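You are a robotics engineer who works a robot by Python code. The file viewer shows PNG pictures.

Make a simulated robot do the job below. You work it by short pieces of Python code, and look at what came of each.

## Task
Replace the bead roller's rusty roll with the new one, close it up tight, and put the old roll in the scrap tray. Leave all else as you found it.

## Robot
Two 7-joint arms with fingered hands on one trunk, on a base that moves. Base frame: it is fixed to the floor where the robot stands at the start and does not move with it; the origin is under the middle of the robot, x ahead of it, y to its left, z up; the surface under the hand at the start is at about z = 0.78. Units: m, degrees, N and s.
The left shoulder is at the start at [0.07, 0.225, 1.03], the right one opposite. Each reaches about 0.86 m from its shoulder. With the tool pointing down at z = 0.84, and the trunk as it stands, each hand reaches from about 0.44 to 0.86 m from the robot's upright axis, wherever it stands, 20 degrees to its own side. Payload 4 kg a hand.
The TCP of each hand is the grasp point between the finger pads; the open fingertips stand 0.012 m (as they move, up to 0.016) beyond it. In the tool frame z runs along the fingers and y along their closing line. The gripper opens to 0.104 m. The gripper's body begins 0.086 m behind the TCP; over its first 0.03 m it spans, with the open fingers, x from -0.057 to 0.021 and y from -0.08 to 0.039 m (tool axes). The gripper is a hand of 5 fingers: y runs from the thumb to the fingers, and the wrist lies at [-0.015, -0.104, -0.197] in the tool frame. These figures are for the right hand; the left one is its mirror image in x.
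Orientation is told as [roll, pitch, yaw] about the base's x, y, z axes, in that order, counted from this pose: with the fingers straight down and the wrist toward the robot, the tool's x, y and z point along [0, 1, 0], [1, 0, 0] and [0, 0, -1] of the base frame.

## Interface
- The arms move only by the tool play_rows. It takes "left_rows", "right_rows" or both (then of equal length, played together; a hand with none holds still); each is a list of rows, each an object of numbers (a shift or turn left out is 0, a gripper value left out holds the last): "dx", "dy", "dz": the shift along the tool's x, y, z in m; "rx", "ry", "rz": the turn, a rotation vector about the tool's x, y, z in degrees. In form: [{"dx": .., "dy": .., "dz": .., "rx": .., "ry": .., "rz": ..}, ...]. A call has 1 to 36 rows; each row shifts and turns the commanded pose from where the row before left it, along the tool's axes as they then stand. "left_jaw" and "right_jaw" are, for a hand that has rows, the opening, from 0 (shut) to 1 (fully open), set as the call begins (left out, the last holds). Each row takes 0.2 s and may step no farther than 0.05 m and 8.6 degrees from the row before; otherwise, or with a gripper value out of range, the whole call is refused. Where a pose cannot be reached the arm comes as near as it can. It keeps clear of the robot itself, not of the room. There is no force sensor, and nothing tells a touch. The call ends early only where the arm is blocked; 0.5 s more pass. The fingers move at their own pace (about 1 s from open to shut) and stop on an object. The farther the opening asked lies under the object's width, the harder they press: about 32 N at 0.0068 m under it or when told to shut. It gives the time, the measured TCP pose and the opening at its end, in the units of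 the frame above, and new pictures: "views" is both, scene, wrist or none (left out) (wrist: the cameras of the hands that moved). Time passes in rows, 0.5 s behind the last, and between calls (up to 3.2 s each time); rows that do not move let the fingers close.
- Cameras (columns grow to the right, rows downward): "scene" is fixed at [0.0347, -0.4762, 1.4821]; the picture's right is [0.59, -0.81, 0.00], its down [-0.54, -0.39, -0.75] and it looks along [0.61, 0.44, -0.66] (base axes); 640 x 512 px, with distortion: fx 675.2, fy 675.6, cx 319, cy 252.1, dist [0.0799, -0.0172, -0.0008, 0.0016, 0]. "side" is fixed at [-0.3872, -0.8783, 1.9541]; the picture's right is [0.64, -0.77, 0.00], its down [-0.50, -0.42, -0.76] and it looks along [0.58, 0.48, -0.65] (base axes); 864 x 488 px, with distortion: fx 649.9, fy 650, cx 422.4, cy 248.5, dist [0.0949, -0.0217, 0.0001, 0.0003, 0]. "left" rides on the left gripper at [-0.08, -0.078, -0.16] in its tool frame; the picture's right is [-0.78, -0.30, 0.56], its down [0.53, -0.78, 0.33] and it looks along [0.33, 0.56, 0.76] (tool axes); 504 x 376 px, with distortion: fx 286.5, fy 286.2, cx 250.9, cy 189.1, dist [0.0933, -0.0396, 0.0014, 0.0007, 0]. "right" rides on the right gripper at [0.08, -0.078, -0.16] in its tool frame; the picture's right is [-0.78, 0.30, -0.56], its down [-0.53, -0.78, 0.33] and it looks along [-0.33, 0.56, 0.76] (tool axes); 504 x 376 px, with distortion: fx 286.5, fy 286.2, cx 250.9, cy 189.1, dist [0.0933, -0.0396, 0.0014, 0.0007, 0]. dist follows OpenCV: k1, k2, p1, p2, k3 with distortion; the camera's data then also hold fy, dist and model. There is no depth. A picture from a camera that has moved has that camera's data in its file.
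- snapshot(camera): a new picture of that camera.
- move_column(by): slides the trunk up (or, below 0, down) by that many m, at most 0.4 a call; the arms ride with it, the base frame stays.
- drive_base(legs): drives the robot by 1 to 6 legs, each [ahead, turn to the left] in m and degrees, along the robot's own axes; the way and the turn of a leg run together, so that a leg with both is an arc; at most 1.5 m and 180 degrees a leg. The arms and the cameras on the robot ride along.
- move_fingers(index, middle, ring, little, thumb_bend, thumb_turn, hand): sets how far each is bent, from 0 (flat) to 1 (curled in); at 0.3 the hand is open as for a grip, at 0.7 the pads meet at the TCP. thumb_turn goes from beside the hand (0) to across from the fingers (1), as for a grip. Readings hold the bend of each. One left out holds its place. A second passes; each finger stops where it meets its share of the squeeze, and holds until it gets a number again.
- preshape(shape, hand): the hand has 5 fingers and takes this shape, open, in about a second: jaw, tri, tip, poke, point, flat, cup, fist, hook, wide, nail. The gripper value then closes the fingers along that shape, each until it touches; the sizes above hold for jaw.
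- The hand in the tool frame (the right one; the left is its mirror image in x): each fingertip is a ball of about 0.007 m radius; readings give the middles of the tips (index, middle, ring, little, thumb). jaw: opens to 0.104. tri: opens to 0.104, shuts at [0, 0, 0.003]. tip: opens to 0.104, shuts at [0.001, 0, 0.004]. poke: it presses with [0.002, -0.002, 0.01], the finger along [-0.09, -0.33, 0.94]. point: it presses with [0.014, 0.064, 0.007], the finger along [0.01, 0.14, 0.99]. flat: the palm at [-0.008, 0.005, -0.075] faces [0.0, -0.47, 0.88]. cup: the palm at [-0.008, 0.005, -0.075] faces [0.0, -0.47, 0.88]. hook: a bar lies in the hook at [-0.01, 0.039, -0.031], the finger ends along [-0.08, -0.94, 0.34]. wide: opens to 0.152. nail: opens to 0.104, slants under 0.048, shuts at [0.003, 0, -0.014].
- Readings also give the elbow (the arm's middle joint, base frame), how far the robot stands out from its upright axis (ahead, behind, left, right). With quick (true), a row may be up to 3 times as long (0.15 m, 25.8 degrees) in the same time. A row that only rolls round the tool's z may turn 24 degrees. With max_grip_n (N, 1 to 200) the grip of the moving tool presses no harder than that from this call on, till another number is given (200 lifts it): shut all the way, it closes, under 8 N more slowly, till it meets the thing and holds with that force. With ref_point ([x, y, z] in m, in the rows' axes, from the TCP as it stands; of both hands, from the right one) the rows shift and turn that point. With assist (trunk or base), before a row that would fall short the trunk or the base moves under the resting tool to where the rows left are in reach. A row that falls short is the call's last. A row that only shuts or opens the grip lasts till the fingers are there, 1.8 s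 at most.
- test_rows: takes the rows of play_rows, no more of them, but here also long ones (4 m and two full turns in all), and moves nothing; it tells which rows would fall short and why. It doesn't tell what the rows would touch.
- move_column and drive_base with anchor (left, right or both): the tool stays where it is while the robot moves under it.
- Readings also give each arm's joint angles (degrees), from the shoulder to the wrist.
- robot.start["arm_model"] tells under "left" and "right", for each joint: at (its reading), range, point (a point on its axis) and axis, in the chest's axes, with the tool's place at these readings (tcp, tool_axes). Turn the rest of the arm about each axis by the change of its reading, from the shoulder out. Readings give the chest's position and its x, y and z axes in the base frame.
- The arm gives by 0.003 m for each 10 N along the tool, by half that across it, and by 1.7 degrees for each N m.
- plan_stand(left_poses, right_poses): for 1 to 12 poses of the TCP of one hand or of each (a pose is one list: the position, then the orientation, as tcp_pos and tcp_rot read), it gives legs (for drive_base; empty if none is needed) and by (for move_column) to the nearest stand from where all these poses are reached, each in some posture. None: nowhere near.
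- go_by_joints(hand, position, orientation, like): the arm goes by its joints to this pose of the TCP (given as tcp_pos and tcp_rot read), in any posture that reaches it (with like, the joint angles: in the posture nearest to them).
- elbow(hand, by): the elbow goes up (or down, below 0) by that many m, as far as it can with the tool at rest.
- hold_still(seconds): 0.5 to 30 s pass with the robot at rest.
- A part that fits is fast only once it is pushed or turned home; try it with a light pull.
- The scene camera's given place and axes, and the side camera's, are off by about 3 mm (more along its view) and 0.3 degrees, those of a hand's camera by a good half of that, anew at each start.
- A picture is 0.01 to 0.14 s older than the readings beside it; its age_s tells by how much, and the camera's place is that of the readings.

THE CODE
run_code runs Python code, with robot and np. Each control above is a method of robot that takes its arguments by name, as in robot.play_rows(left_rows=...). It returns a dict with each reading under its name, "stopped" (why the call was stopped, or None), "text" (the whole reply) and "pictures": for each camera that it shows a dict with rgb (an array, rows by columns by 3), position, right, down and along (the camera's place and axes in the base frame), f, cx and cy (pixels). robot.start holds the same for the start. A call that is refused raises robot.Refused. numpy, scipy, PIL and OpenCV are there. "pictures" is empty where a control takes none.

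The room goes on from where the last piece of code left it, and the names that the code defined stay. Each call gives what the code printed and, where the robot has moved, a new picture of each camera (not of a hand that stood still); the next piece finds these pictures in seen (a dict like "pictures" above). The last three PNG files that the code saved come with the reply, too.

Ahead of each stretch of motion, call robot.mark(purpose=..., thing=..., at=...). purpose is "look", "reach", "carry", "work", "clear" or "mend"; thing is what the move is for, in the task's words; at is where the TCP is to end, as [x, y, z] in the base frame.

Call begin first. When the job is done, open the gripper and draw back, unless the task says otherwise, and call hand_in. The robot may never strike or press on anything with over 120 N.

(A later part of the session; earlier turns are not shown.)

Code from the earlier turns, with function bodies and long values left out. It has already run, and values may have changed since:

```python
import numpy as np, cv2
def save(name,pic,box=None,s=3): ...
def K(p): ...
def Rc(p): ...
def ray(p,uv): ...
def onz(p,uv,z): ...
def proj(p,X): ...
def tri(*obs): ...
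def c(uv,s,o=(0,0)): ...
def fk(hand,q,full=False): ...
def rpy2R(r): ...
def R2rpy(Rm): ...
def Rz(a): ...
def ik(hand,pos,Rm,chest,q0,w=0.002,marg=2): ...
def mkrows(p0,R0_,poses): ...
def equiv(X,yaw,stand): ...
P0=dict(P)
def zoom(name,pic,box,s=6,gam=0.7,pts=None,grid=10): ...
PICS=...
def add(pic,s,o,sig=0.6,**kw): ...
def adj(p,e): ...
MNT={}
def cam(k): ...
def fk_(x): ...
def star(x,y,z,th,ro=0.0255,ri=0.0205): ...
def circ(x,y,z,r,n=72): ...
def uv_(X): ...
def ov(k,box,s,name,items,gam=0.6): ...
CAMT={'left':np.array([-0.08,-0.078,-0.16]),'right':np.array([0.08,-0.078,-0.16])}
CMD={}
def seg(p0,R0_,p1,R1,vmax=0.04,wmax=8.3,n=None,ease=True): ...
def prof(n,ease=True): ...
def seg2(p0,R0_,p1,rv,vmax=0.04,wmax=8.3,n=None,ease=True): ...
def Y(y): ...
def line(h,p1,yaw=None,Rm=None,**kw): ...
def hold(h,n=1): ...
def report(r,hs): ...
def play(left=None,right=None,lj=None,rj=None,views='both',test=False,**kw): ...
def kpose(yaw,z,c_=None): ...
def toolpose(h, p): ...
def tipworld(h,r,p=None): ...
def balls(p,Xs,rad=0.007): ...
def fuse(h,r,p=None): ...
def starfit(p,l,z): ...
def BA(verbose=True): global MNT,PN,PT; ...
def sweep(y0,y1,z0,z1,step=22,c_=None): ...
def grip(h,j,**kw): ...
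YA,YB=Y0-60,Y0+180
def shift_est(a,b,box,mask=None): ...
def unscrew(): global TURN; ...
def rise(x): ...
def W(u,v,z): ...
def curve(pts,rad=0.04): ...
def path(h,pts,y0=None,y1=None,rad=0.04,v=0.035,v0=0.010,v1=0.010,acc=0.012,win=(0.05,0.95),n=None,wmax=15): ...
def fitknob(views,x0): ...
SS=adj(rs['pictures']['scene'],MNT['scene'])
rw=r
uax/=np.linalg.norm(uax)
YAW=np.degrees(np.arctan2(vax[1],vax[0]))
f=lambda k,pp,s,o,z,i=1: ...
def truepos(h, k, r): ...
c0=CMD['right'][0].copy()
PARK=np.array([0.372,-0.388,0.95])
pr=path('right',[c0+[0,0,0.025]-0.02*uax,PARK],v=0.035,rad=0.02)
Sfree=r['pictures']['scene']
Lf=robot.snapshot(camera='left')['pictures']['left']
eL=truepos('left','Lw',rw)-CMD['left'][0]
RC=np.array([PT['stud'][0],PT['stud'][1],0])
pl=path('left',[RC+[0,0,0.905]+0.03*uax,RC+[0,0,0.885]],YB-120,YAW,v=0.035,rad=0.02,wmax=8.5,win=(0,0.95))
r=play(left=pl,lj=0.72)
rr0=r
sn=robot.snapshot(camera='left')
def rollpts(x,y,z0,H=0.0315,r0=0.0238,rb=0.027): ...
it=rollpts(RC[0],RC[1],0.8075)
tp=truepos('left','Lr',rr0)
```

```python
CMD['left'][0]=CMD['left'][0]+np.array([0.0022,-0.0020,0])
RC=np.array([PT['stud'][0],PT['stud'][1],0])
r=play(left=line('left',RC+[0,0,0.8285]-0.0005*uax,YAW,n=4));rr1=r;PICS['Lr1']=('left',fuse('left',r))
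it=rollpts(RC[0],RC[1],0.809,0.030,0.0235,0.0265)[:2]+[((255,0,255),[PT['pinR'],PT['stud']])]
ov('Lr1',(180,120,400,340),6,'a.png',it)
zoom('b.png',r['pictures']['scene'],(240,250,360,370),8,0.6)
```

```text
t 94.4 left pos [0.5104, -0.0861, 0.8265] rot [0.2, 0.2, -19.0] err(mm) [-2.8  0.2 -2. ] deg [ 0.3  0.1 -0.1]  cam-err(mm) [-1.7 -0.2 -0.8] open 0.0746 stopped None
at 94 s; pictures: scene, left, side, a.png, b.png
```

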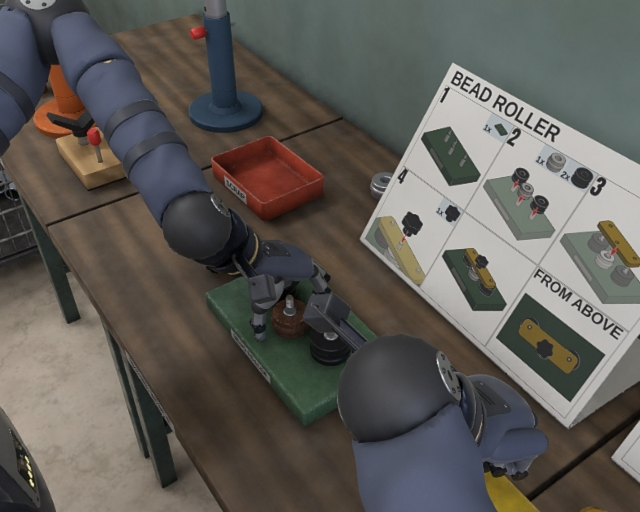

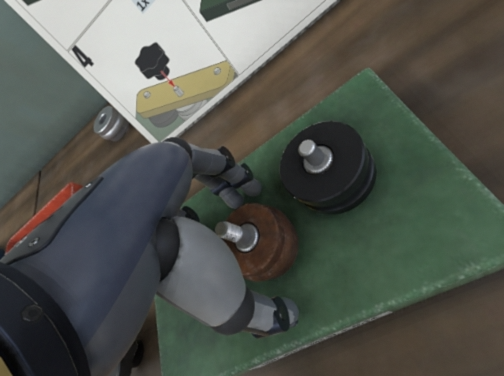

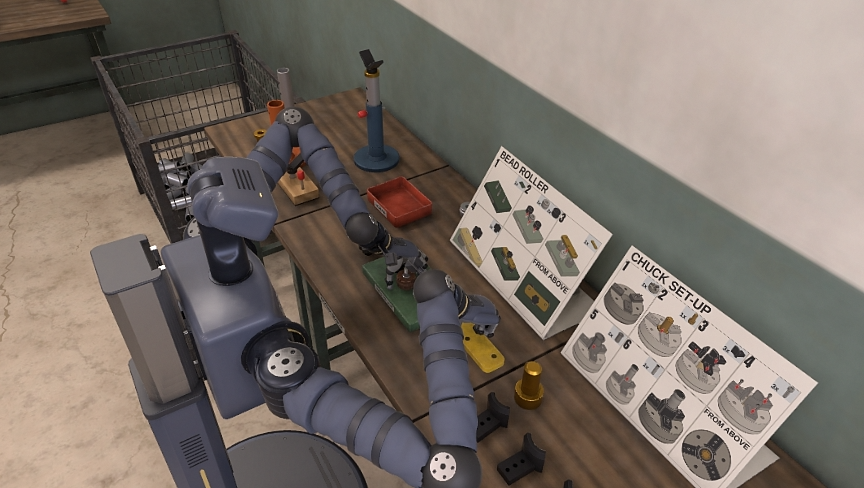

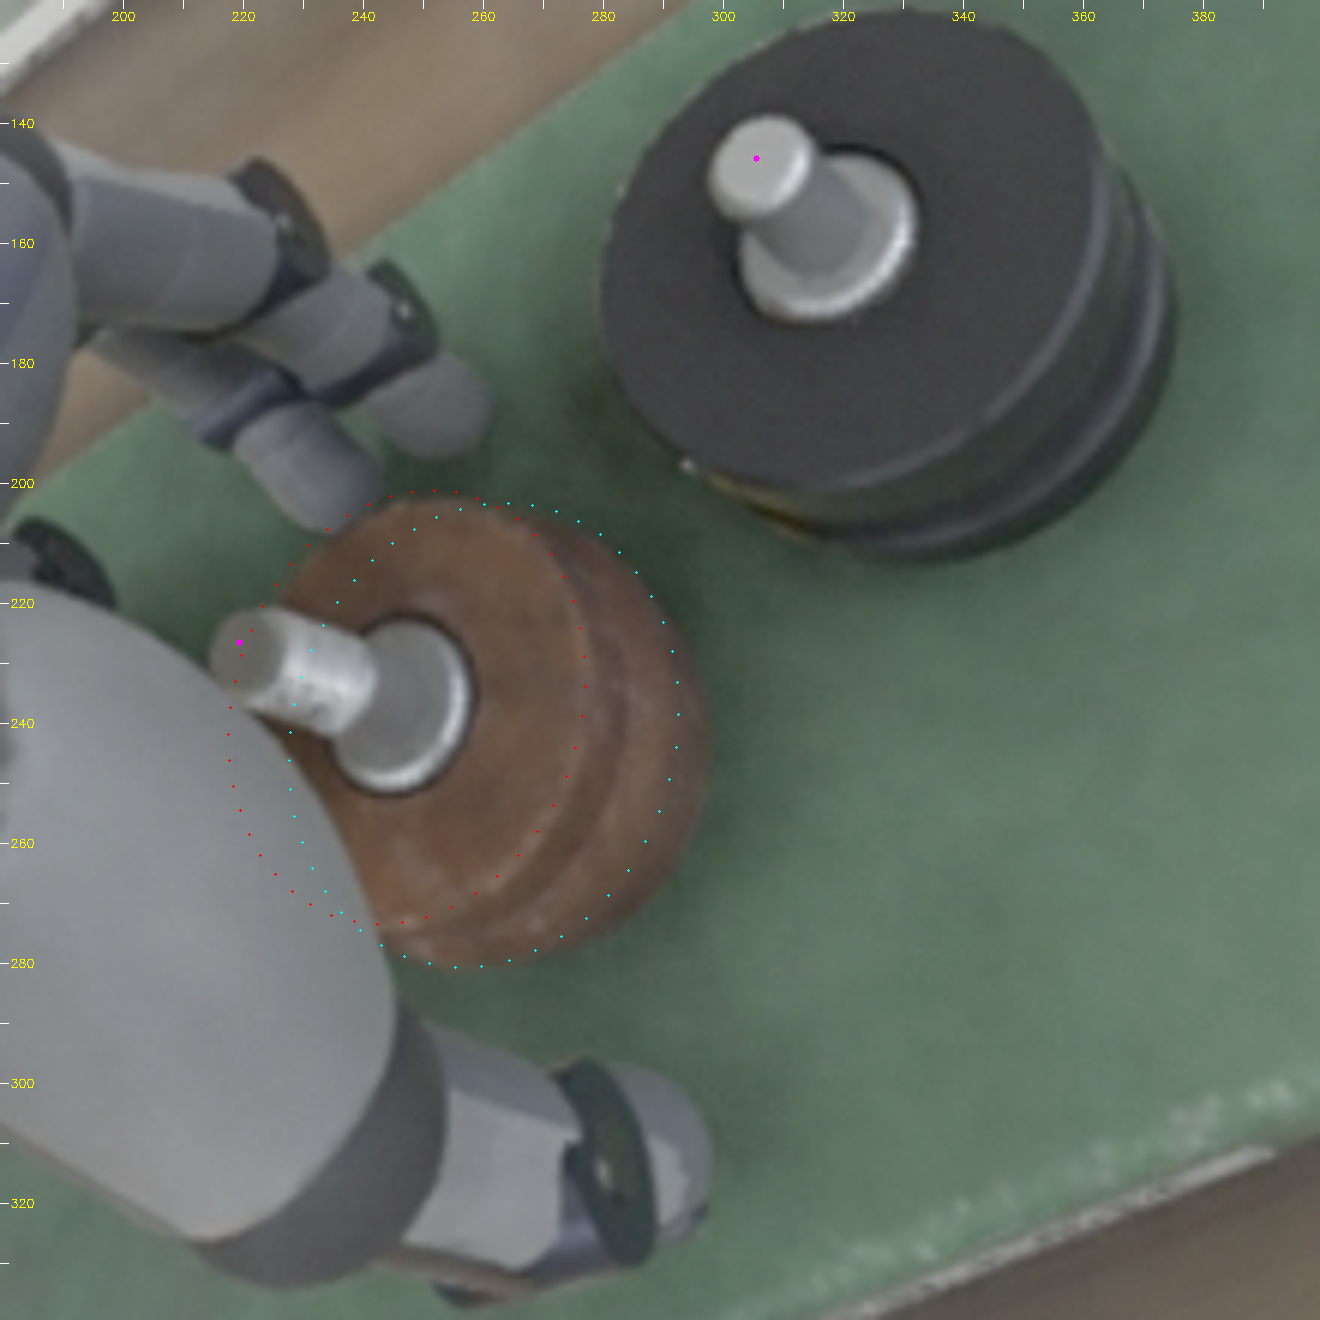

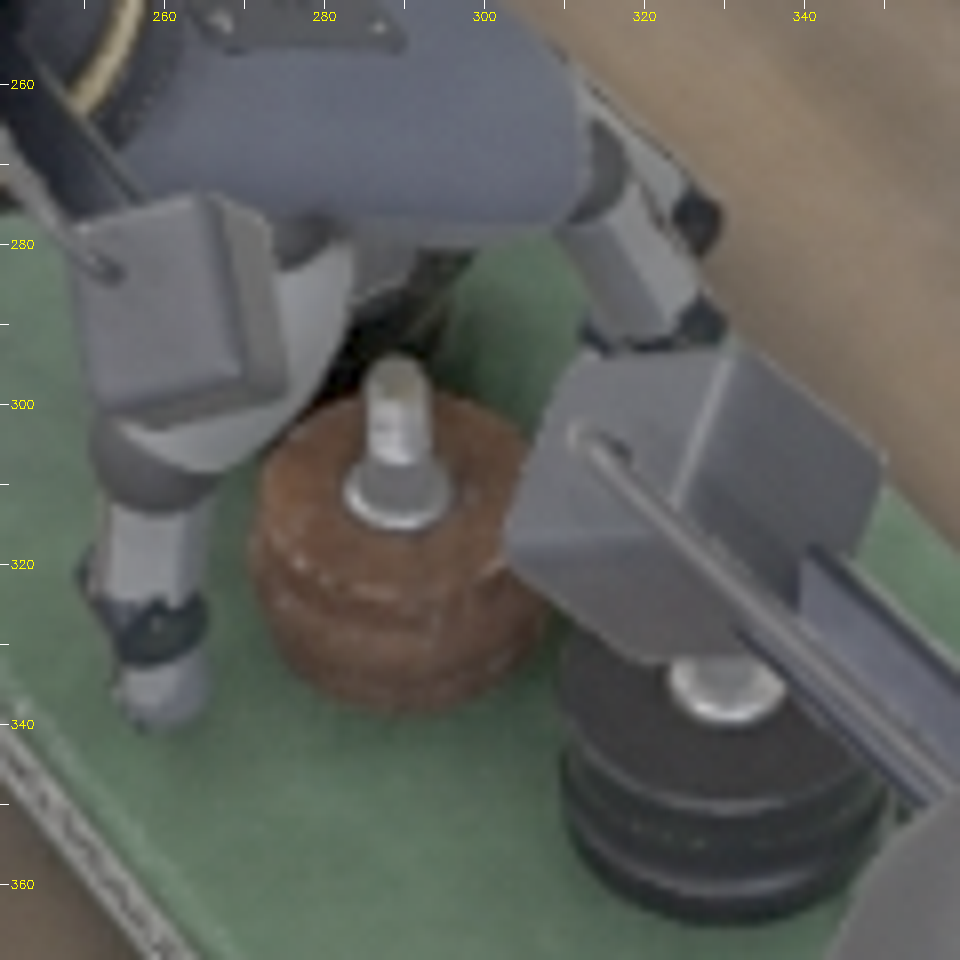

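```python
CMD['left'][0]=CMD['left'][0]+np.array([-0.0012,0,-0.001])
print('blue stand',onz(cam('S'),(226,110),0.795),'wall',[uv_(onz(cam('S'),u,0.781)) for u in [(343,118),(198,14),(400,162)]],[uv_(onz(cam('L0'),c(u,5,(180,0)),0.781)) for u in [(128,252),(440,10),(5,330)]])
S0=adj(P0['scene'],MNT['scene'])
tr={'NR':tri((S0,c((512,233),7,(190,170))),(cam('L0'),c((556,645),5,(180,0))))[0],'FR':tri((S0,c((935,45),7,(190,170))),(cam('L0'),c((512,295),5,(180,0))))[0]}
tr['FL']=tri((S0,(271,136.5)),(cam('L0'),c((93,538),5,(180,0))))[0];tr['NL']=onz(S0,c((108,192),5,(190,120)),tr['NR'][2])
for k,v in tr.items():print(k,v,uv_(v))
TC=sum(tr.values())/4;print(TC)
r=play(left=hold('left',2),lj=0.0);rr2=r;print(r['left_fingertips']);PICS['Lr2']=('left',fuse('left',r))
robot.mark(purpose="carry",thing="rusty roll, to the scrap tray",at=[round(TC[0],3),round(TC[1],3),0.805])
c0=CMD['left'][0].copy()
r=play(left=[(np.array([c0[0]+0.0008*min(1,i/2),c0[1],c0[2]+d]),CMD['left'][1]) for i,d in enumerate((0.004,0.011,0.020,0.031,0.044,0.058,0.070,0.076))]);rr3=r;PICS['Lr3']=('left',fuse('left',r));print(r['left_fingertips'])
zoom('a.png',rr2['pictures']['left'],(180,160,340,330),6,0.6)
zoom('b.png',r['pictures']['left'],(180,160,400,330),6,0.6)
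zoom('c.png',r['pictures']['scene'],(240,230,360,370),8,0.6)
```

```text
blue stand [0.9137 0.3865 0.795 ] wall [array([0.4342, 0.3945, 0.781 ]), array([1.0659, 0.3995, 0.781 ]), array([0.2459, 0.3853, 0.781 ])] [array([0.4361, 0.3946, 0.781 ]), array([0.2818, 0.412 , 0.781 ]), array([0.5096, 0.3961, 0.781 ])]
NR [0.6938 0.1092 0.8195] [0.2431 0.0874 0.8195]
FR [0.8112 0.0725 0.82  ] [0.2464 0.2103 0.82  ]
FL [0.8687 0.233  0.8117] [0.4168 0.2127 0.8117]
NL [0.7415 0.2655 0.8195] [0.4064 0.0819 0.8195]
[0.7788 0.17   0.8177]
t 96.9 left pos [0.5126, -0.0845, 0.8275] rot [0.3, 0.4, -19.0] err(mm) [0.6 1.8 0. ] deg [ 0.4  0.3 -0.1]  cam-err(mm) [1.2 0.2 2.3] open 0.0381 stopped None
[[-0.0099, 0.0275, 0.0036], [0.0089, 0.0287, 0.005], [0.0247, -0.0065, -0.0638], [0.0362, -0.0065, -0.0698], [-0.001, -0.0292, 0.0038]]
t 98.9 left pos [0.5104, -0.0863, 0.9064] rot [0.2, 0.3, -19.0] err(mm) [-2.4  0.   2.9] deg [ 0.3  0.2 -0.1]  cam-err(mm) [-2.8 -2.   3.1] open 0.0367 stopped None
[[-0.009, 0.0282, 0.0038], [0.0089, 0.0287, 0.005], [0.025, -0.0045, -0.0667], [0.0372, -0.005, -0.0711], [-0.0002, -0.0292, 0.0036]]
at 99 s; pictures: scene, left, side, a.png, b.png, c.png
```

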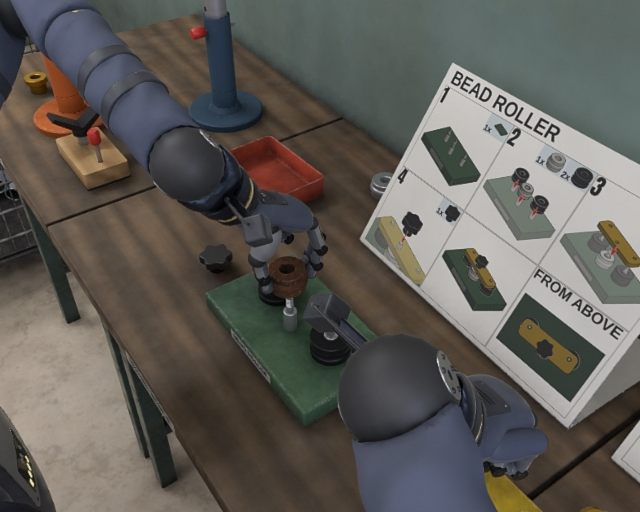

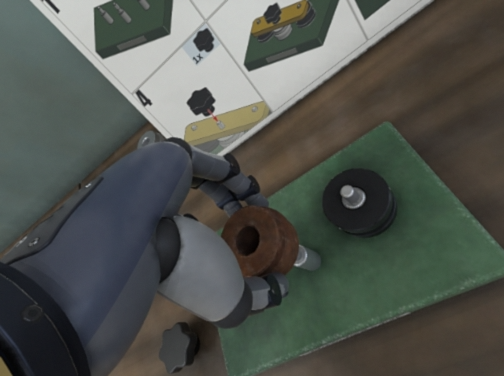

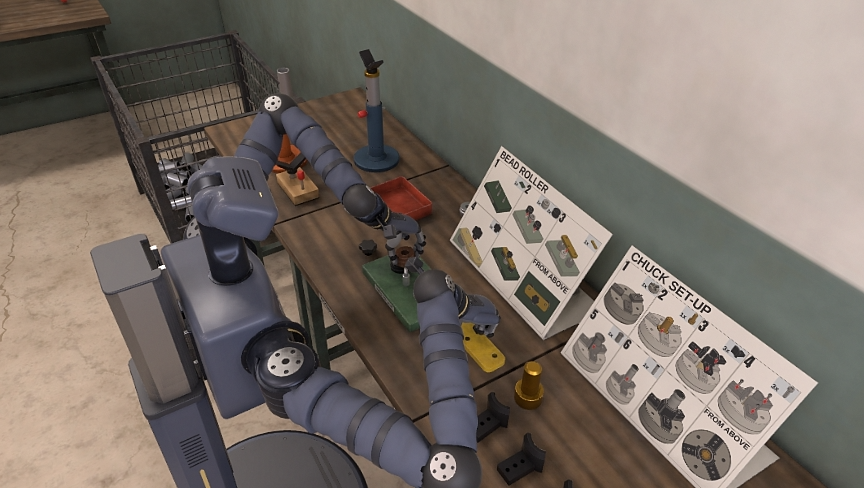

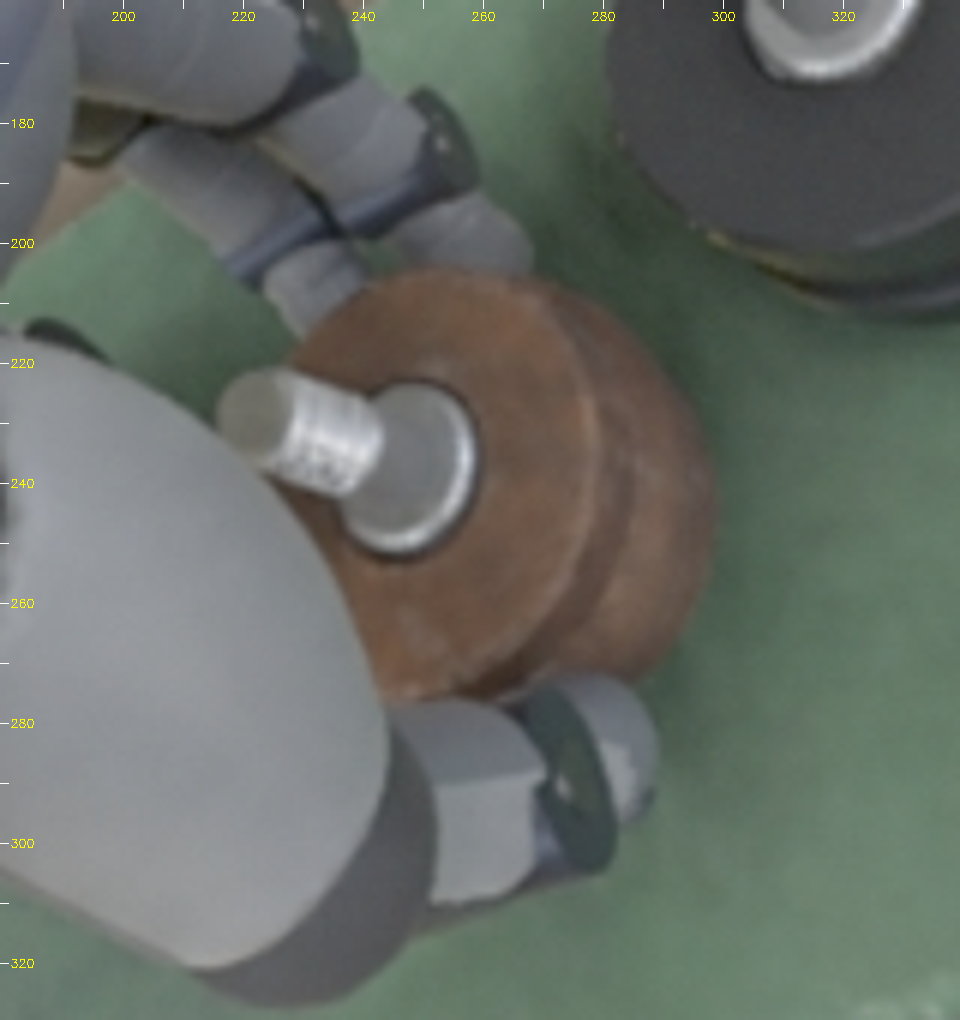

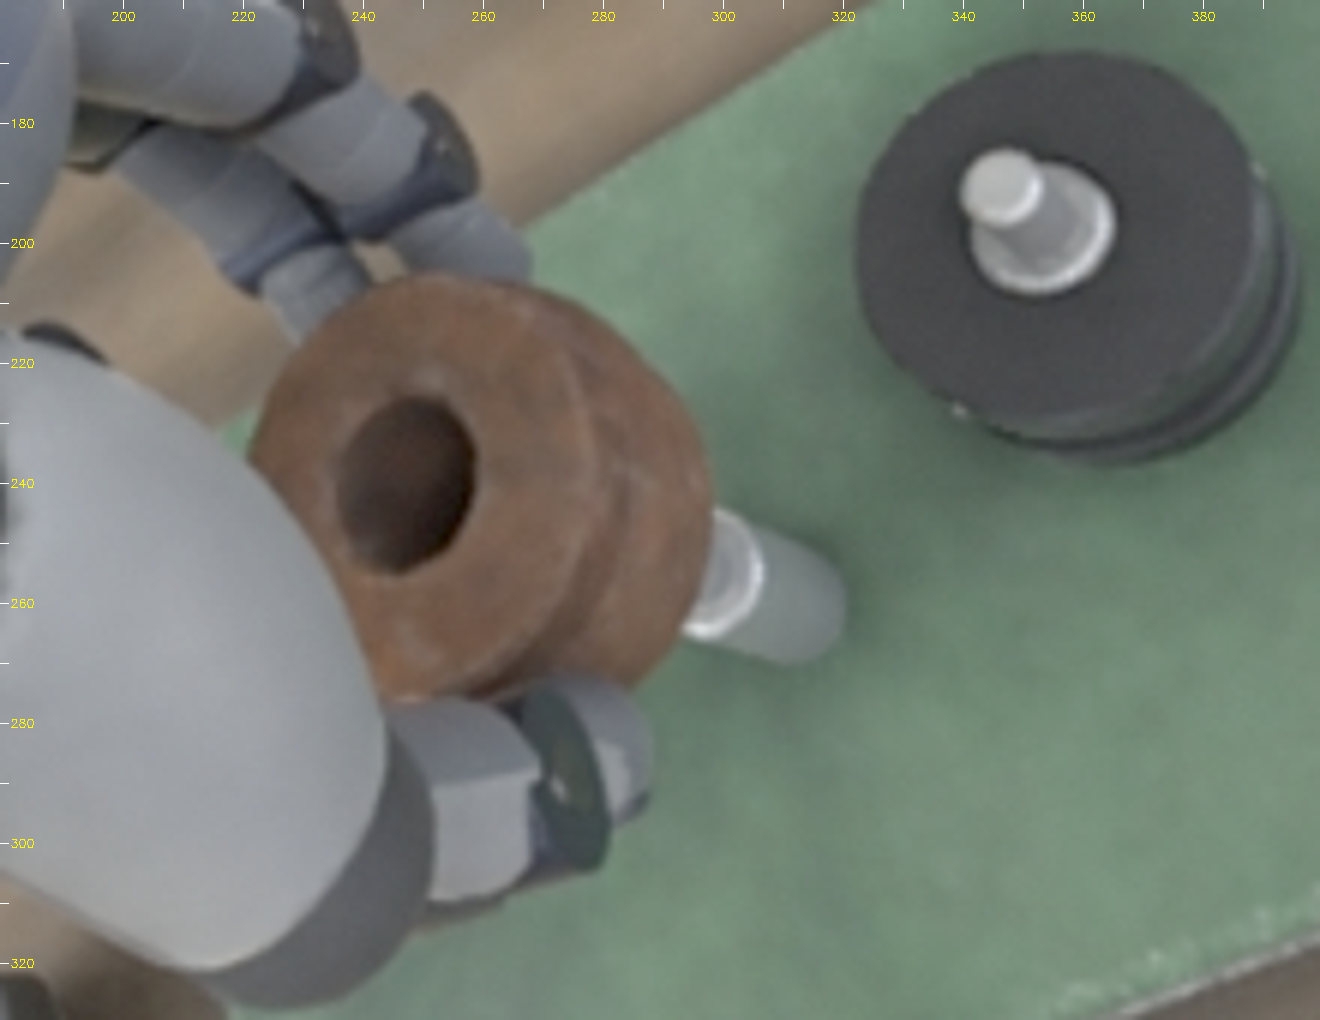

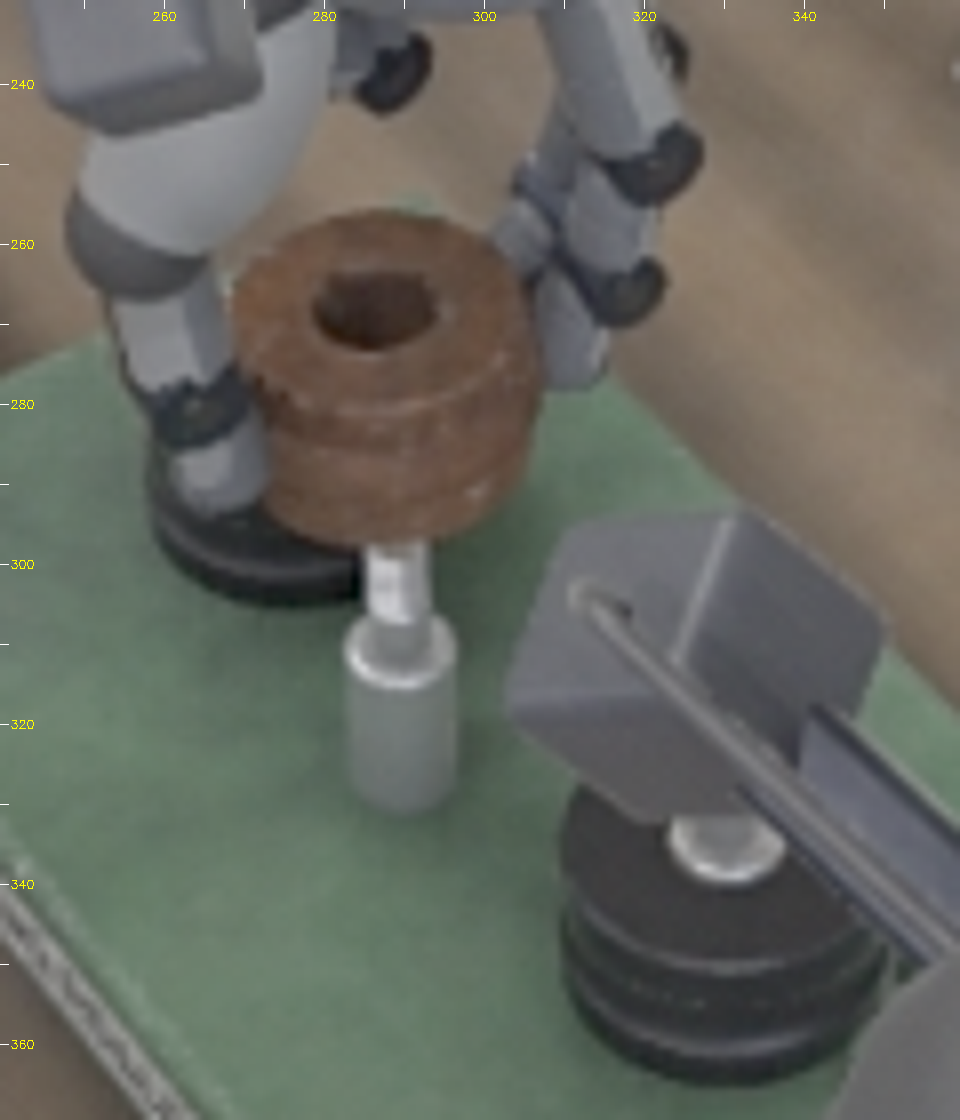

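```python
def rebase(h,r,g=1.0):
    e=np.array(r[h+'_tcp_pos'])-CMD[h][0]
    if h in r['pictures']: e=(e+np.array(r['pictures'][h]['position'])-rpy2R(r[h+'_tcp_rot'])@CAMT[h]-CMD[h][0])/2
    CMD[h][0]=CMD[h][0]+g*e;return e
rebase('left',rr3,0.7)
TC=W(0.326,0.146,0.0)
pl=path('left',[TC+[0,0,0.895],TC+[0,0,0.811]],YAW,-65,v=0.045,rad=0.05,v0=0.015,v1=0.008,acc=0.014,wmax=8.5,win=(0.05,0.8))
play(left=pl,test=True)
r=play(left=pl);rt0=r;PICS['Lt']=('left',fuse('left',r));print(r['left_elbow'])
zoom('a.png',r['pictures']['scene'],(190,90,350,240),7,0.6)
```

```text
13 rows: every row is in reach
left fingertips at the last pose, as now bent (base frame): [[0.78, 0.14, 0.807], [0.797, 0.147, 0.807], [0.798, 0.183, 0.877], [0.808, 0.189, 0.882], [0.765, 0.196, 0.808]]
t 102.0 left pos [0.7761, 0.172, 0.8102] rot [0.0, 0.2, -65.1] err(mm) [-0.   3.4 -0.8] deg [ 0.2  0.1 -0.1]  cam-err(mm) [-0.4  1.2 -1.4] open 0.0368 stopped None
[0.4542, 0.3665, 1.0497]
at 102 s; pictures: scene, left, side, a.png
```

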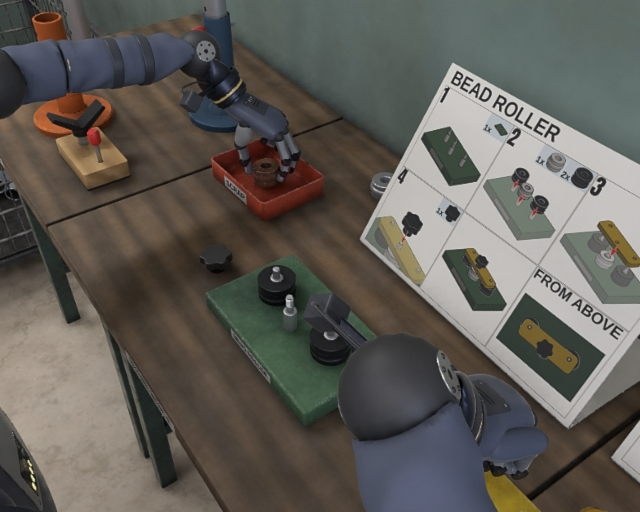

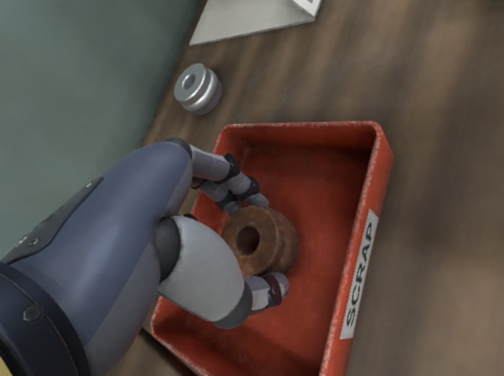

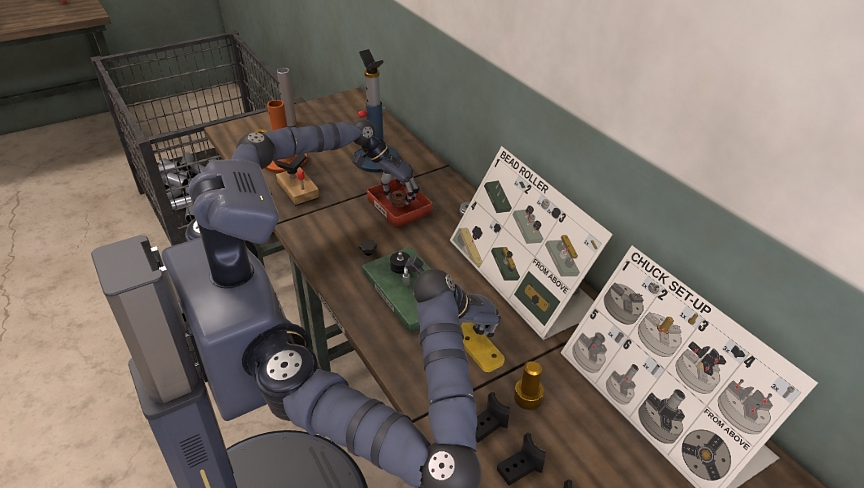

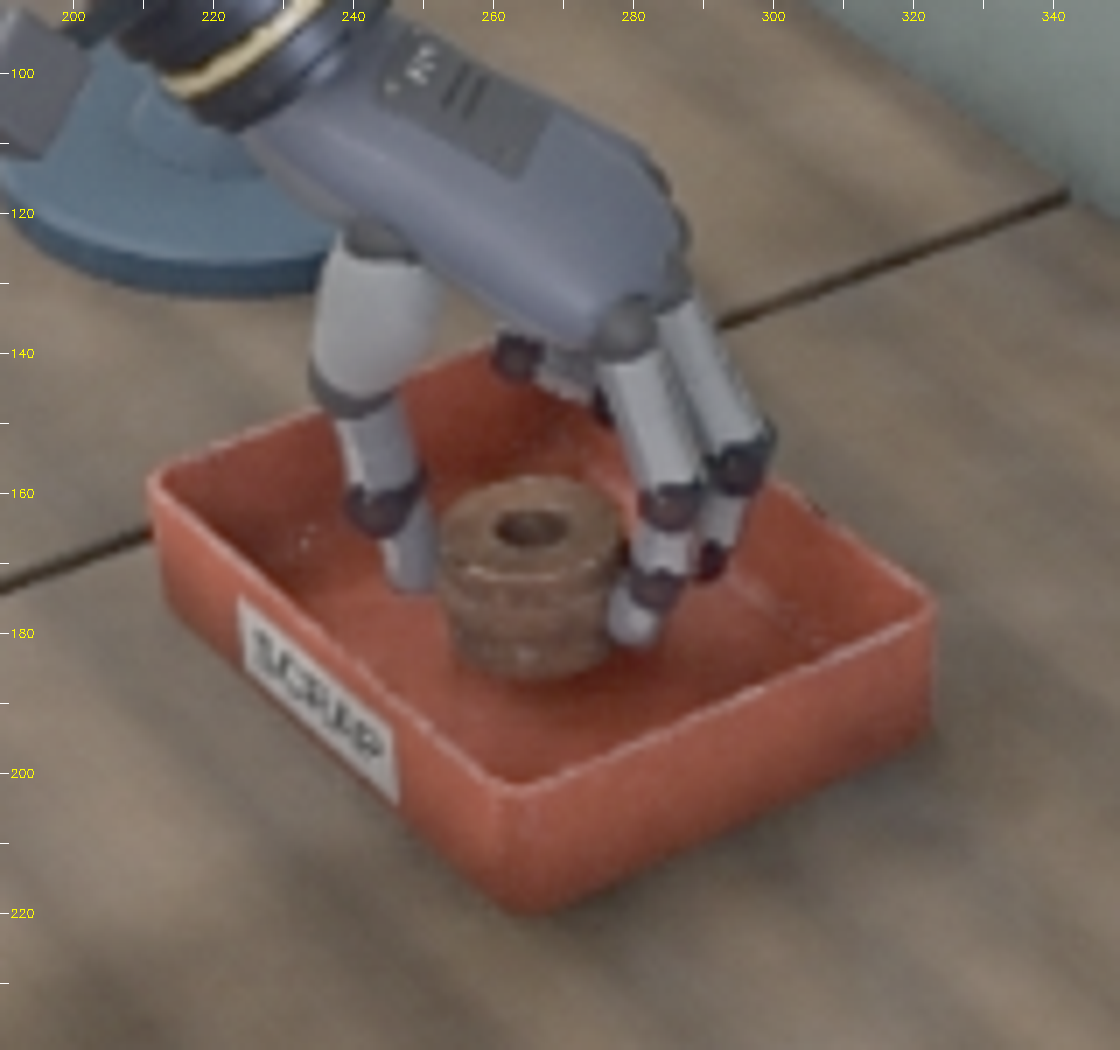

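```python
c0=CMD['left'][0].copy()
r=play(left=[(c0-[0,0,d],CMD['left'][1]) for d in (0.004,0.0065)]);rt1=r
print(shift_est(rt0['pictures']['scene'],r['pictures']['scene'],(255,158,275,186))[:2], proj(SS,[0.776,0.17,0.81-0.0065])-proj(SS,[0.776,0.17,0.81]))
robot.mark(purpose="clear",thing="rusty roll",at=[0.776,0.17,0.87])
r=grip('left',0.68);rt2=r;PICS['Lt2']=('left',fuse('left',r))
zoom('a.png',rt0['pictures']['left'],(150,0,340,150),7,0.7)
zoom('b.png',r['pictures']['scene'],(190,90,350,240),6,0.6)
zoom('c.png',rr1['pictures']['left'],(70,80,170,170),10,0.7)
```

```text
t 103.2 left pos [0.7757, 0.1688, 0.8054] rot [0.0, 0.2, -65.1] err(mm) [-0.4  0.2  0.9] deg [ 0.2  0.1 -0.1]  cam-err(mm) [-0.3 -0.8  2.2] open 0.0368 stopped None
[0.5813 3.0695] [[0.2001 3.092 ]]
t 104.7 left pos [0.7754, 0.1688, 0.8053] rot [0.0, 0.2, -65.1] err(mm) [-0.7  0.2  0.8] deg [ 0.2  0.1 -0.1]  cam-err(mm) [-0.7 -0.8  2.1] open 0.0721 stopped None
at 105 s; pictures: scene, left, side, a.png, b.png, c.png
```

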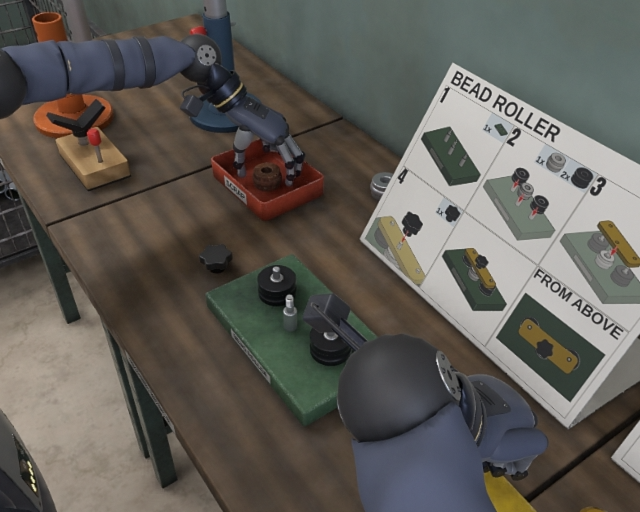

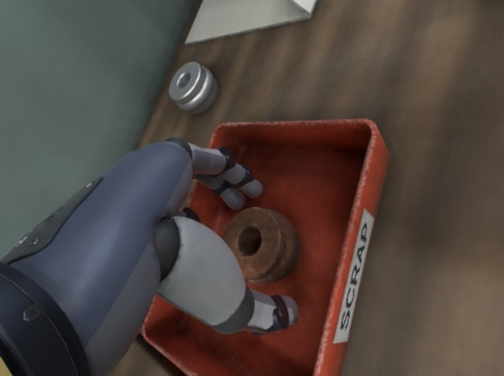

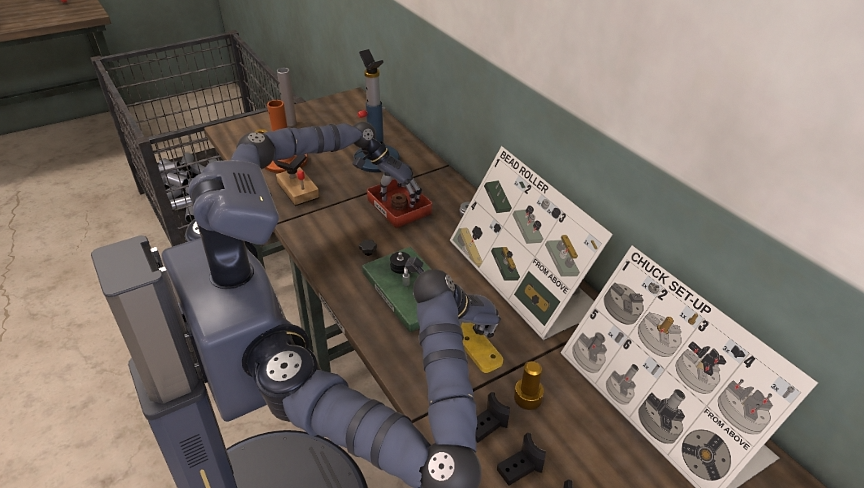

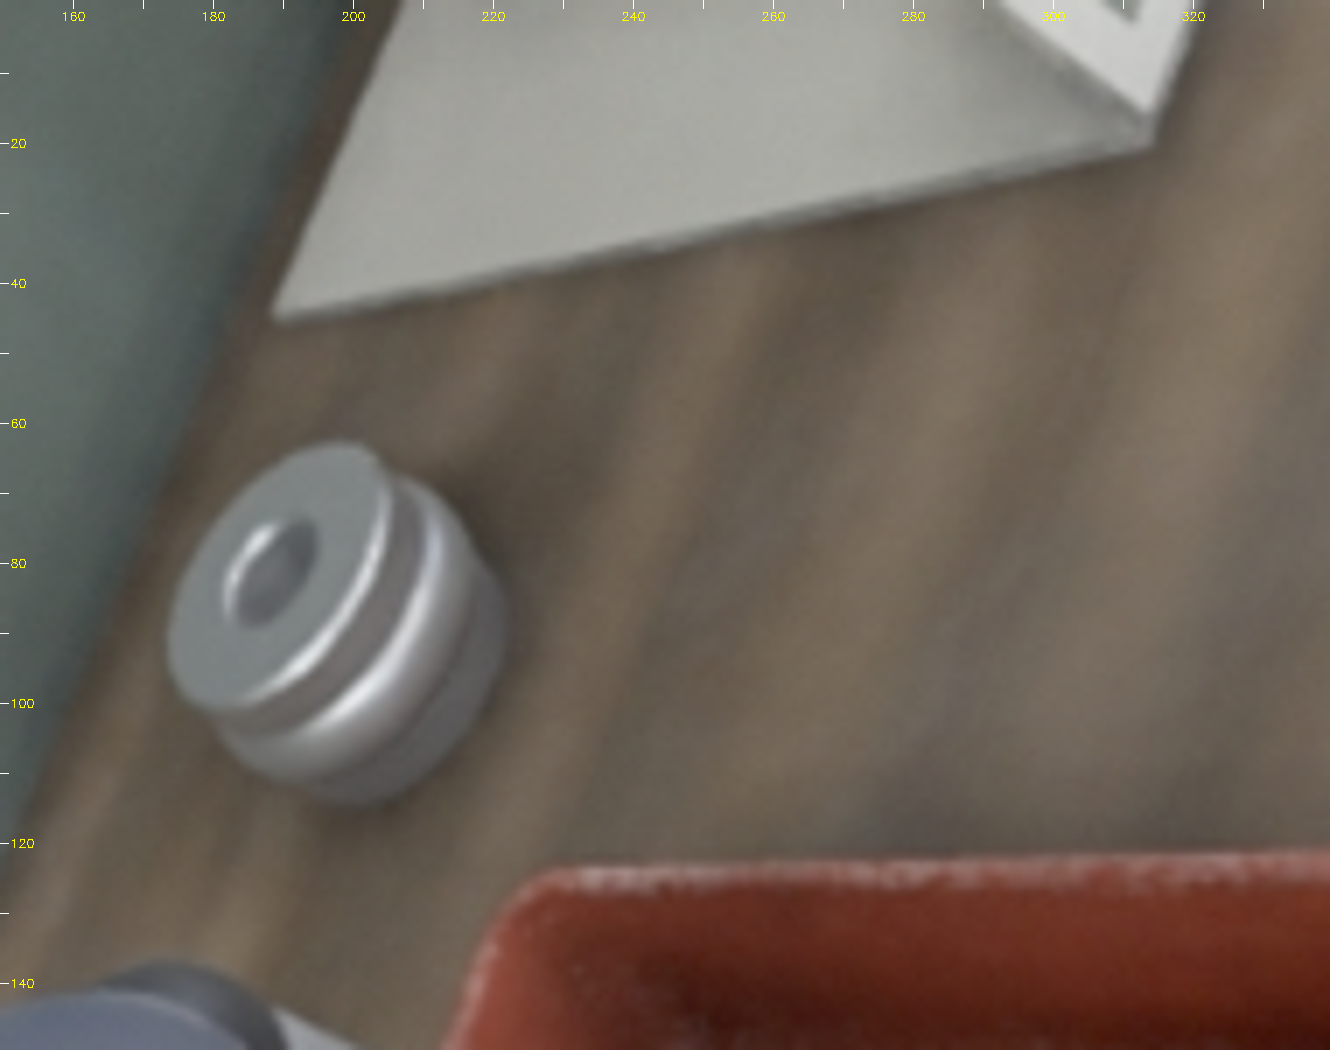

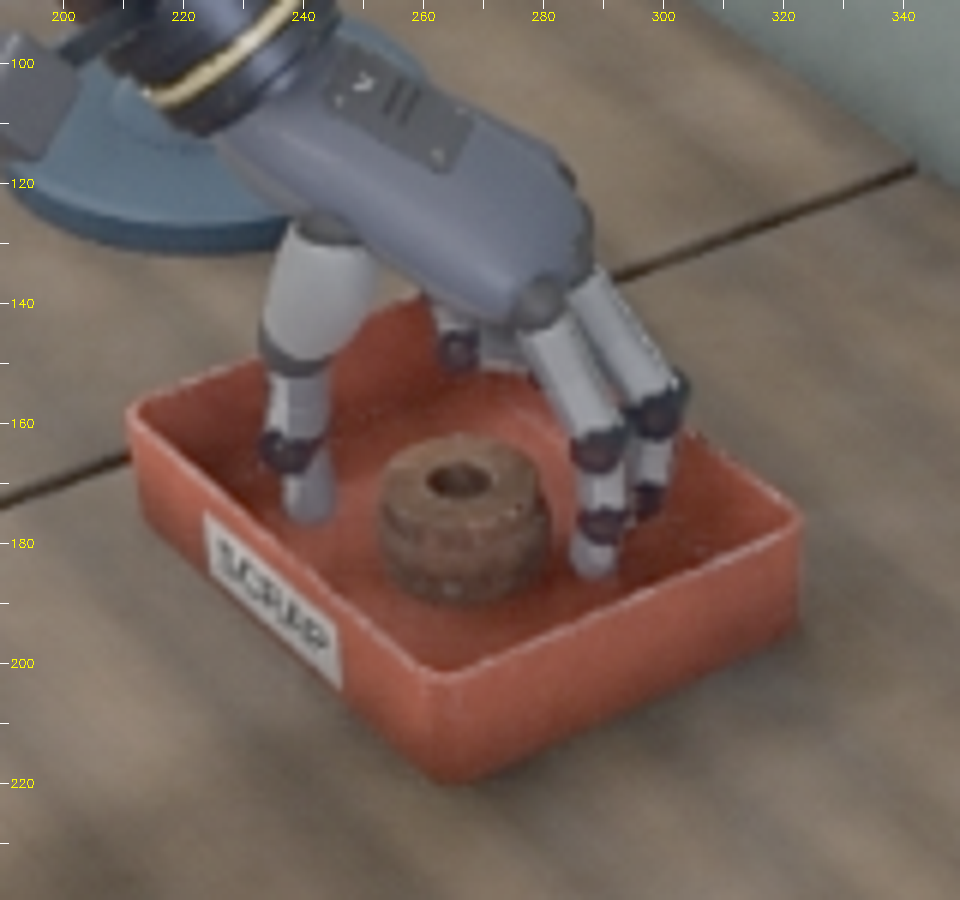

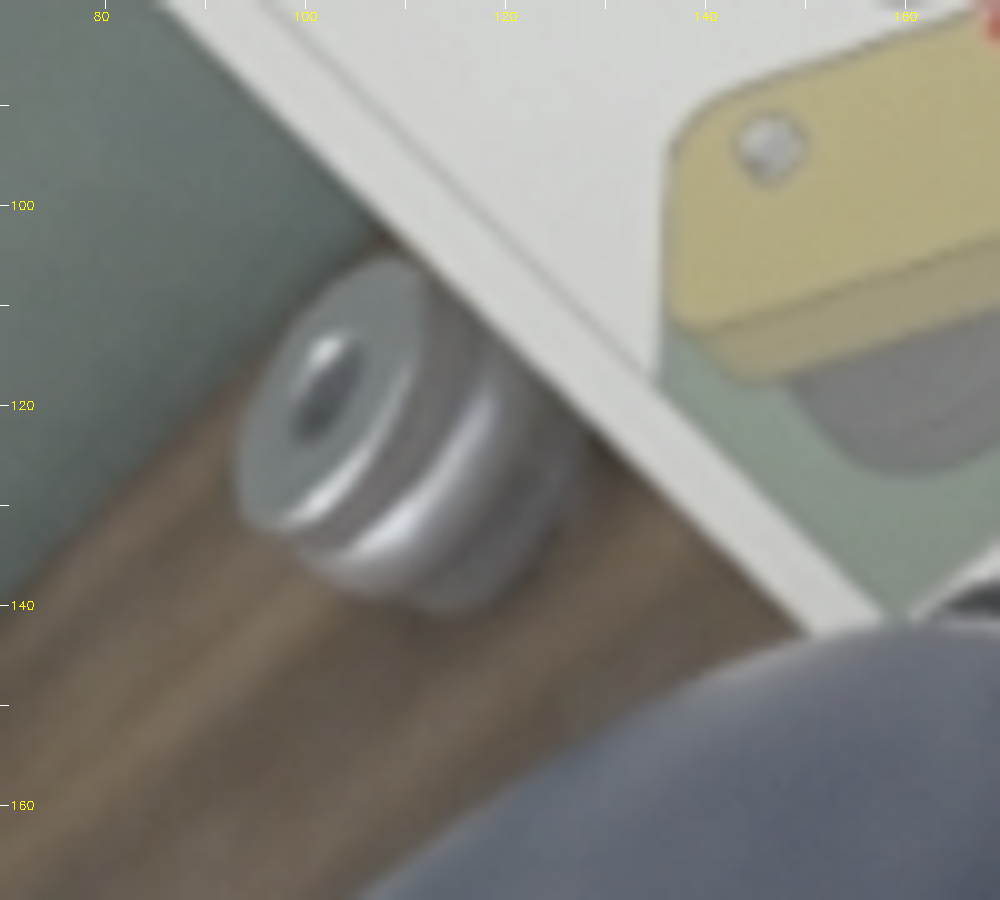

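```python
add('Lt',7,(150,0),0.6,new=(271,572),sBLi=(1130,23))
add('Lr1',10,(70,80),0.6,new=(326,390),h4a=(770,148));add('Lr1',6,(180,120),0.5,pinR=(760,164),stud=(244,655))
add('Lr',4,(100,0),0.6,new=(146,556));add('S',18,(355,160),0.6,new=(548,348))
BA(False);NEW=PT['new'].copy();print(NEW,uv_(NEW),PN['Lt'],PN['Lr1'])
print('foot',uv_(onz(cam('Lt'),c((272,320),7,(150,0)),0.785)),uv_(onz(cam('Lt'),c((1150,145),7,(150,0)),0.782)),'wall',uv_(onz(cam('Lt'),c((120,600),7,(150,0)),0.781)),uv_(onz(cam('Lt'),c((290,130),7,(150,0)),0.781)))
print('sheet top',uv_(tri((cam('S'),c((452,50),4,(340,50))),(P0['side'],c((808,78),5,(340,130))))[0]))
it=rollpts(NEW[0],NEW[1],NEW[2]-0.030,0.030,0.0235,0.0265)
ov('Lt',(160,50,240,125),12,'a.png',it)
YN=-24
rebase('left',rt2,0.5);c0=CMD['left'][0].copy()
pl=path('left',[[c0[0],c0[1],0.875],[NEW[0]-0.004,NEW[1]+0.012,0.875],[NEW[0],NEW[1],0.845]],-65,YN,v=0.04,rad=[0.03,0.025],v0=0.014,v1=0.010,wmax=8.5,win=(0.15,0.85))
for p_,R_ in pl:print(uv_(p_).round(3),R2rpy(R_)[2].round(),'cam',uv_(p_+R_@CAMT['left']).round(3))
play(left=pl+[(np.array([NEW[0],NEW[1],0.80]),Y(YN))],test=True)
```

```text
[ 0.8784 -0.0109  0.8089] [0.1893 0.3009 0.8089] [-0.362  -0.284  -0.1472  0.0124 -0.0125 -0.0066] [-0.2998 -0.5274  0.2218  0.0055 -0.0008  0.0027]
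foot [0.1126 0.3706 0.785 ] [0.116  0.1852 0.782 ] wall [0.1688 0.3906 0.781 ] [0.0603 0.3985 0.781 ]
sheet top [0.0861 0.312  1.0615]
[0.326 0.146 0.818] -65.0 cam [0.326 0.034 0.978]
[0.326 0.146 0.842] -65.0 cam [0.326 0.034 1.002]
[0.315 0.158 0.87 ] -59.0 cam [0.304 0.047 1.03 ]
[0.292 0.185 0.875] -51.0 cam [0.266 0.076 1.035]
[0.268 0.213 0.875] -43.0 cam [0.228 0.109 1.035]
[0.245 0.24  0.875] -36.0 cam [0.19  0.143 1.035]
[0.221 0.268 0.875] -28.0 cam [0.154 0.178 1.035]
[0.201 0.29  0.869] -24.0 cam [0.128 0.206 1.029]
[0.192 0.299 0.853] -24.0 cam [0.119 0.214 1.013]
[0.189 0.301 0.845] -24.0 cam [0.117 0.216 1.005]
11 rows: every row is in reach
left fingertips at the last pose, as now bent (base frame): [[0.914, -0.036, 0.795], [0.921, -0.021, 0.795], [0.882, 0.015, 0.856], [0.886, 0.026, 0.861], [0.838, 0.008, 0.796]]
at 105 s; pictures: scene, side, a.png
```

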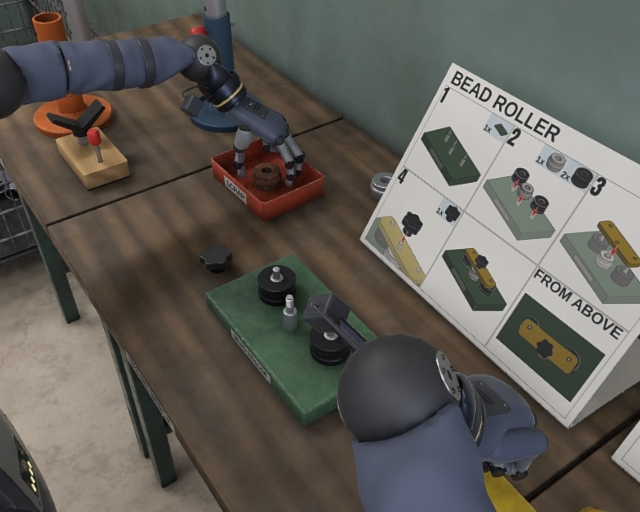

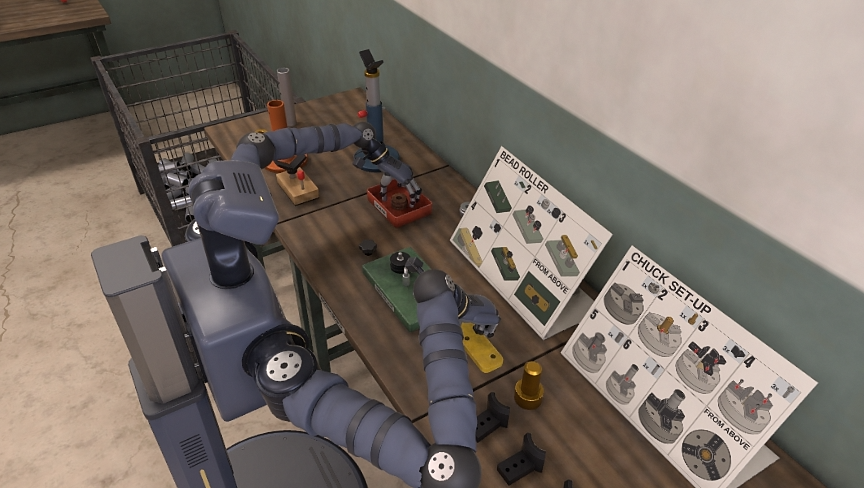

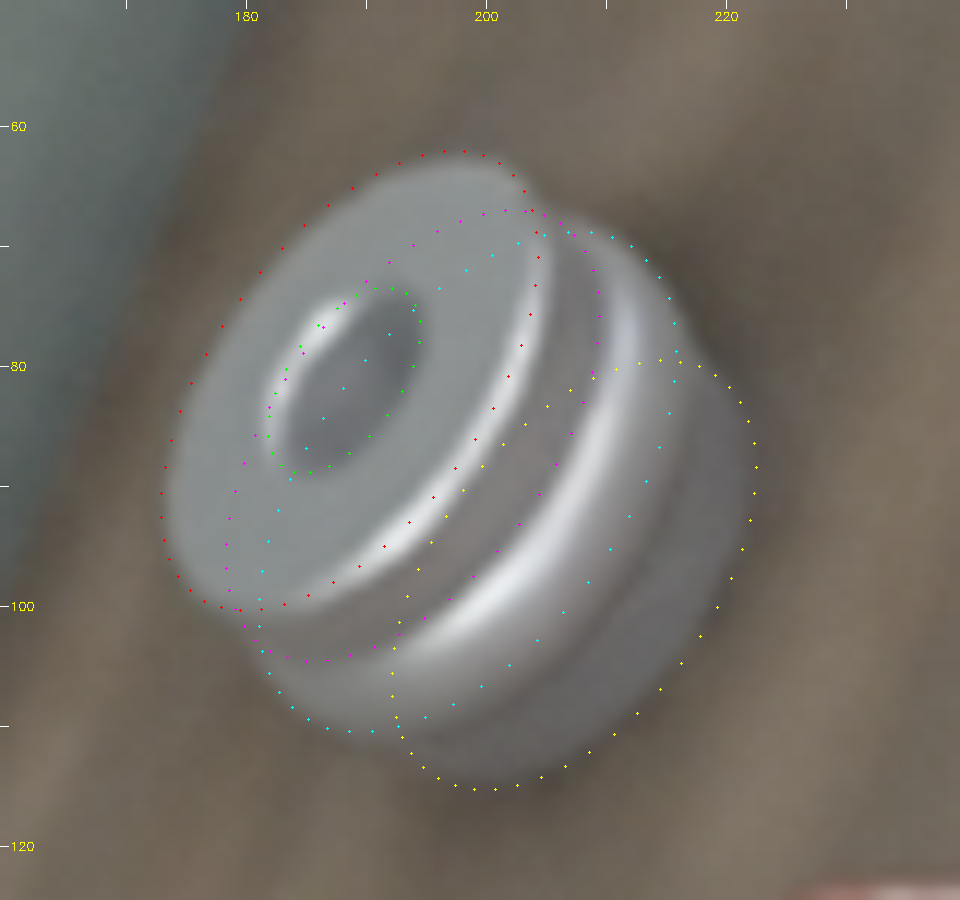

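```python
robot.mark(purpose="reach",thing="new roll",at=[0.878,-0.011,0.80])
r=play(left=pl,lj=0.72);rn0=r;PICS['Ln']=('left',fuse('left',r));print(r['left_joint angles'],r['chest position'])
ov('Ln',(200,170,380,340),7,'a.png',it)
```

```text
t 107.4 left pos [0.8782, -0.0094, 0.8449] rot [0.0, 0.2, -24.1] err(mm) [-0.2  1.5 -0.1] deg [ 0.1  0.2 -0.1]  cam-err(mm) [-0.2  0.6 -0.8] open 0.0752 stopped None
[100.4, 22.7, -121.5, 35.7, 114.1, -45.9, 6.3] [0.0396, -0.008, 1.0266]
at 107 s; pictures: scene, left, side, a.png
```

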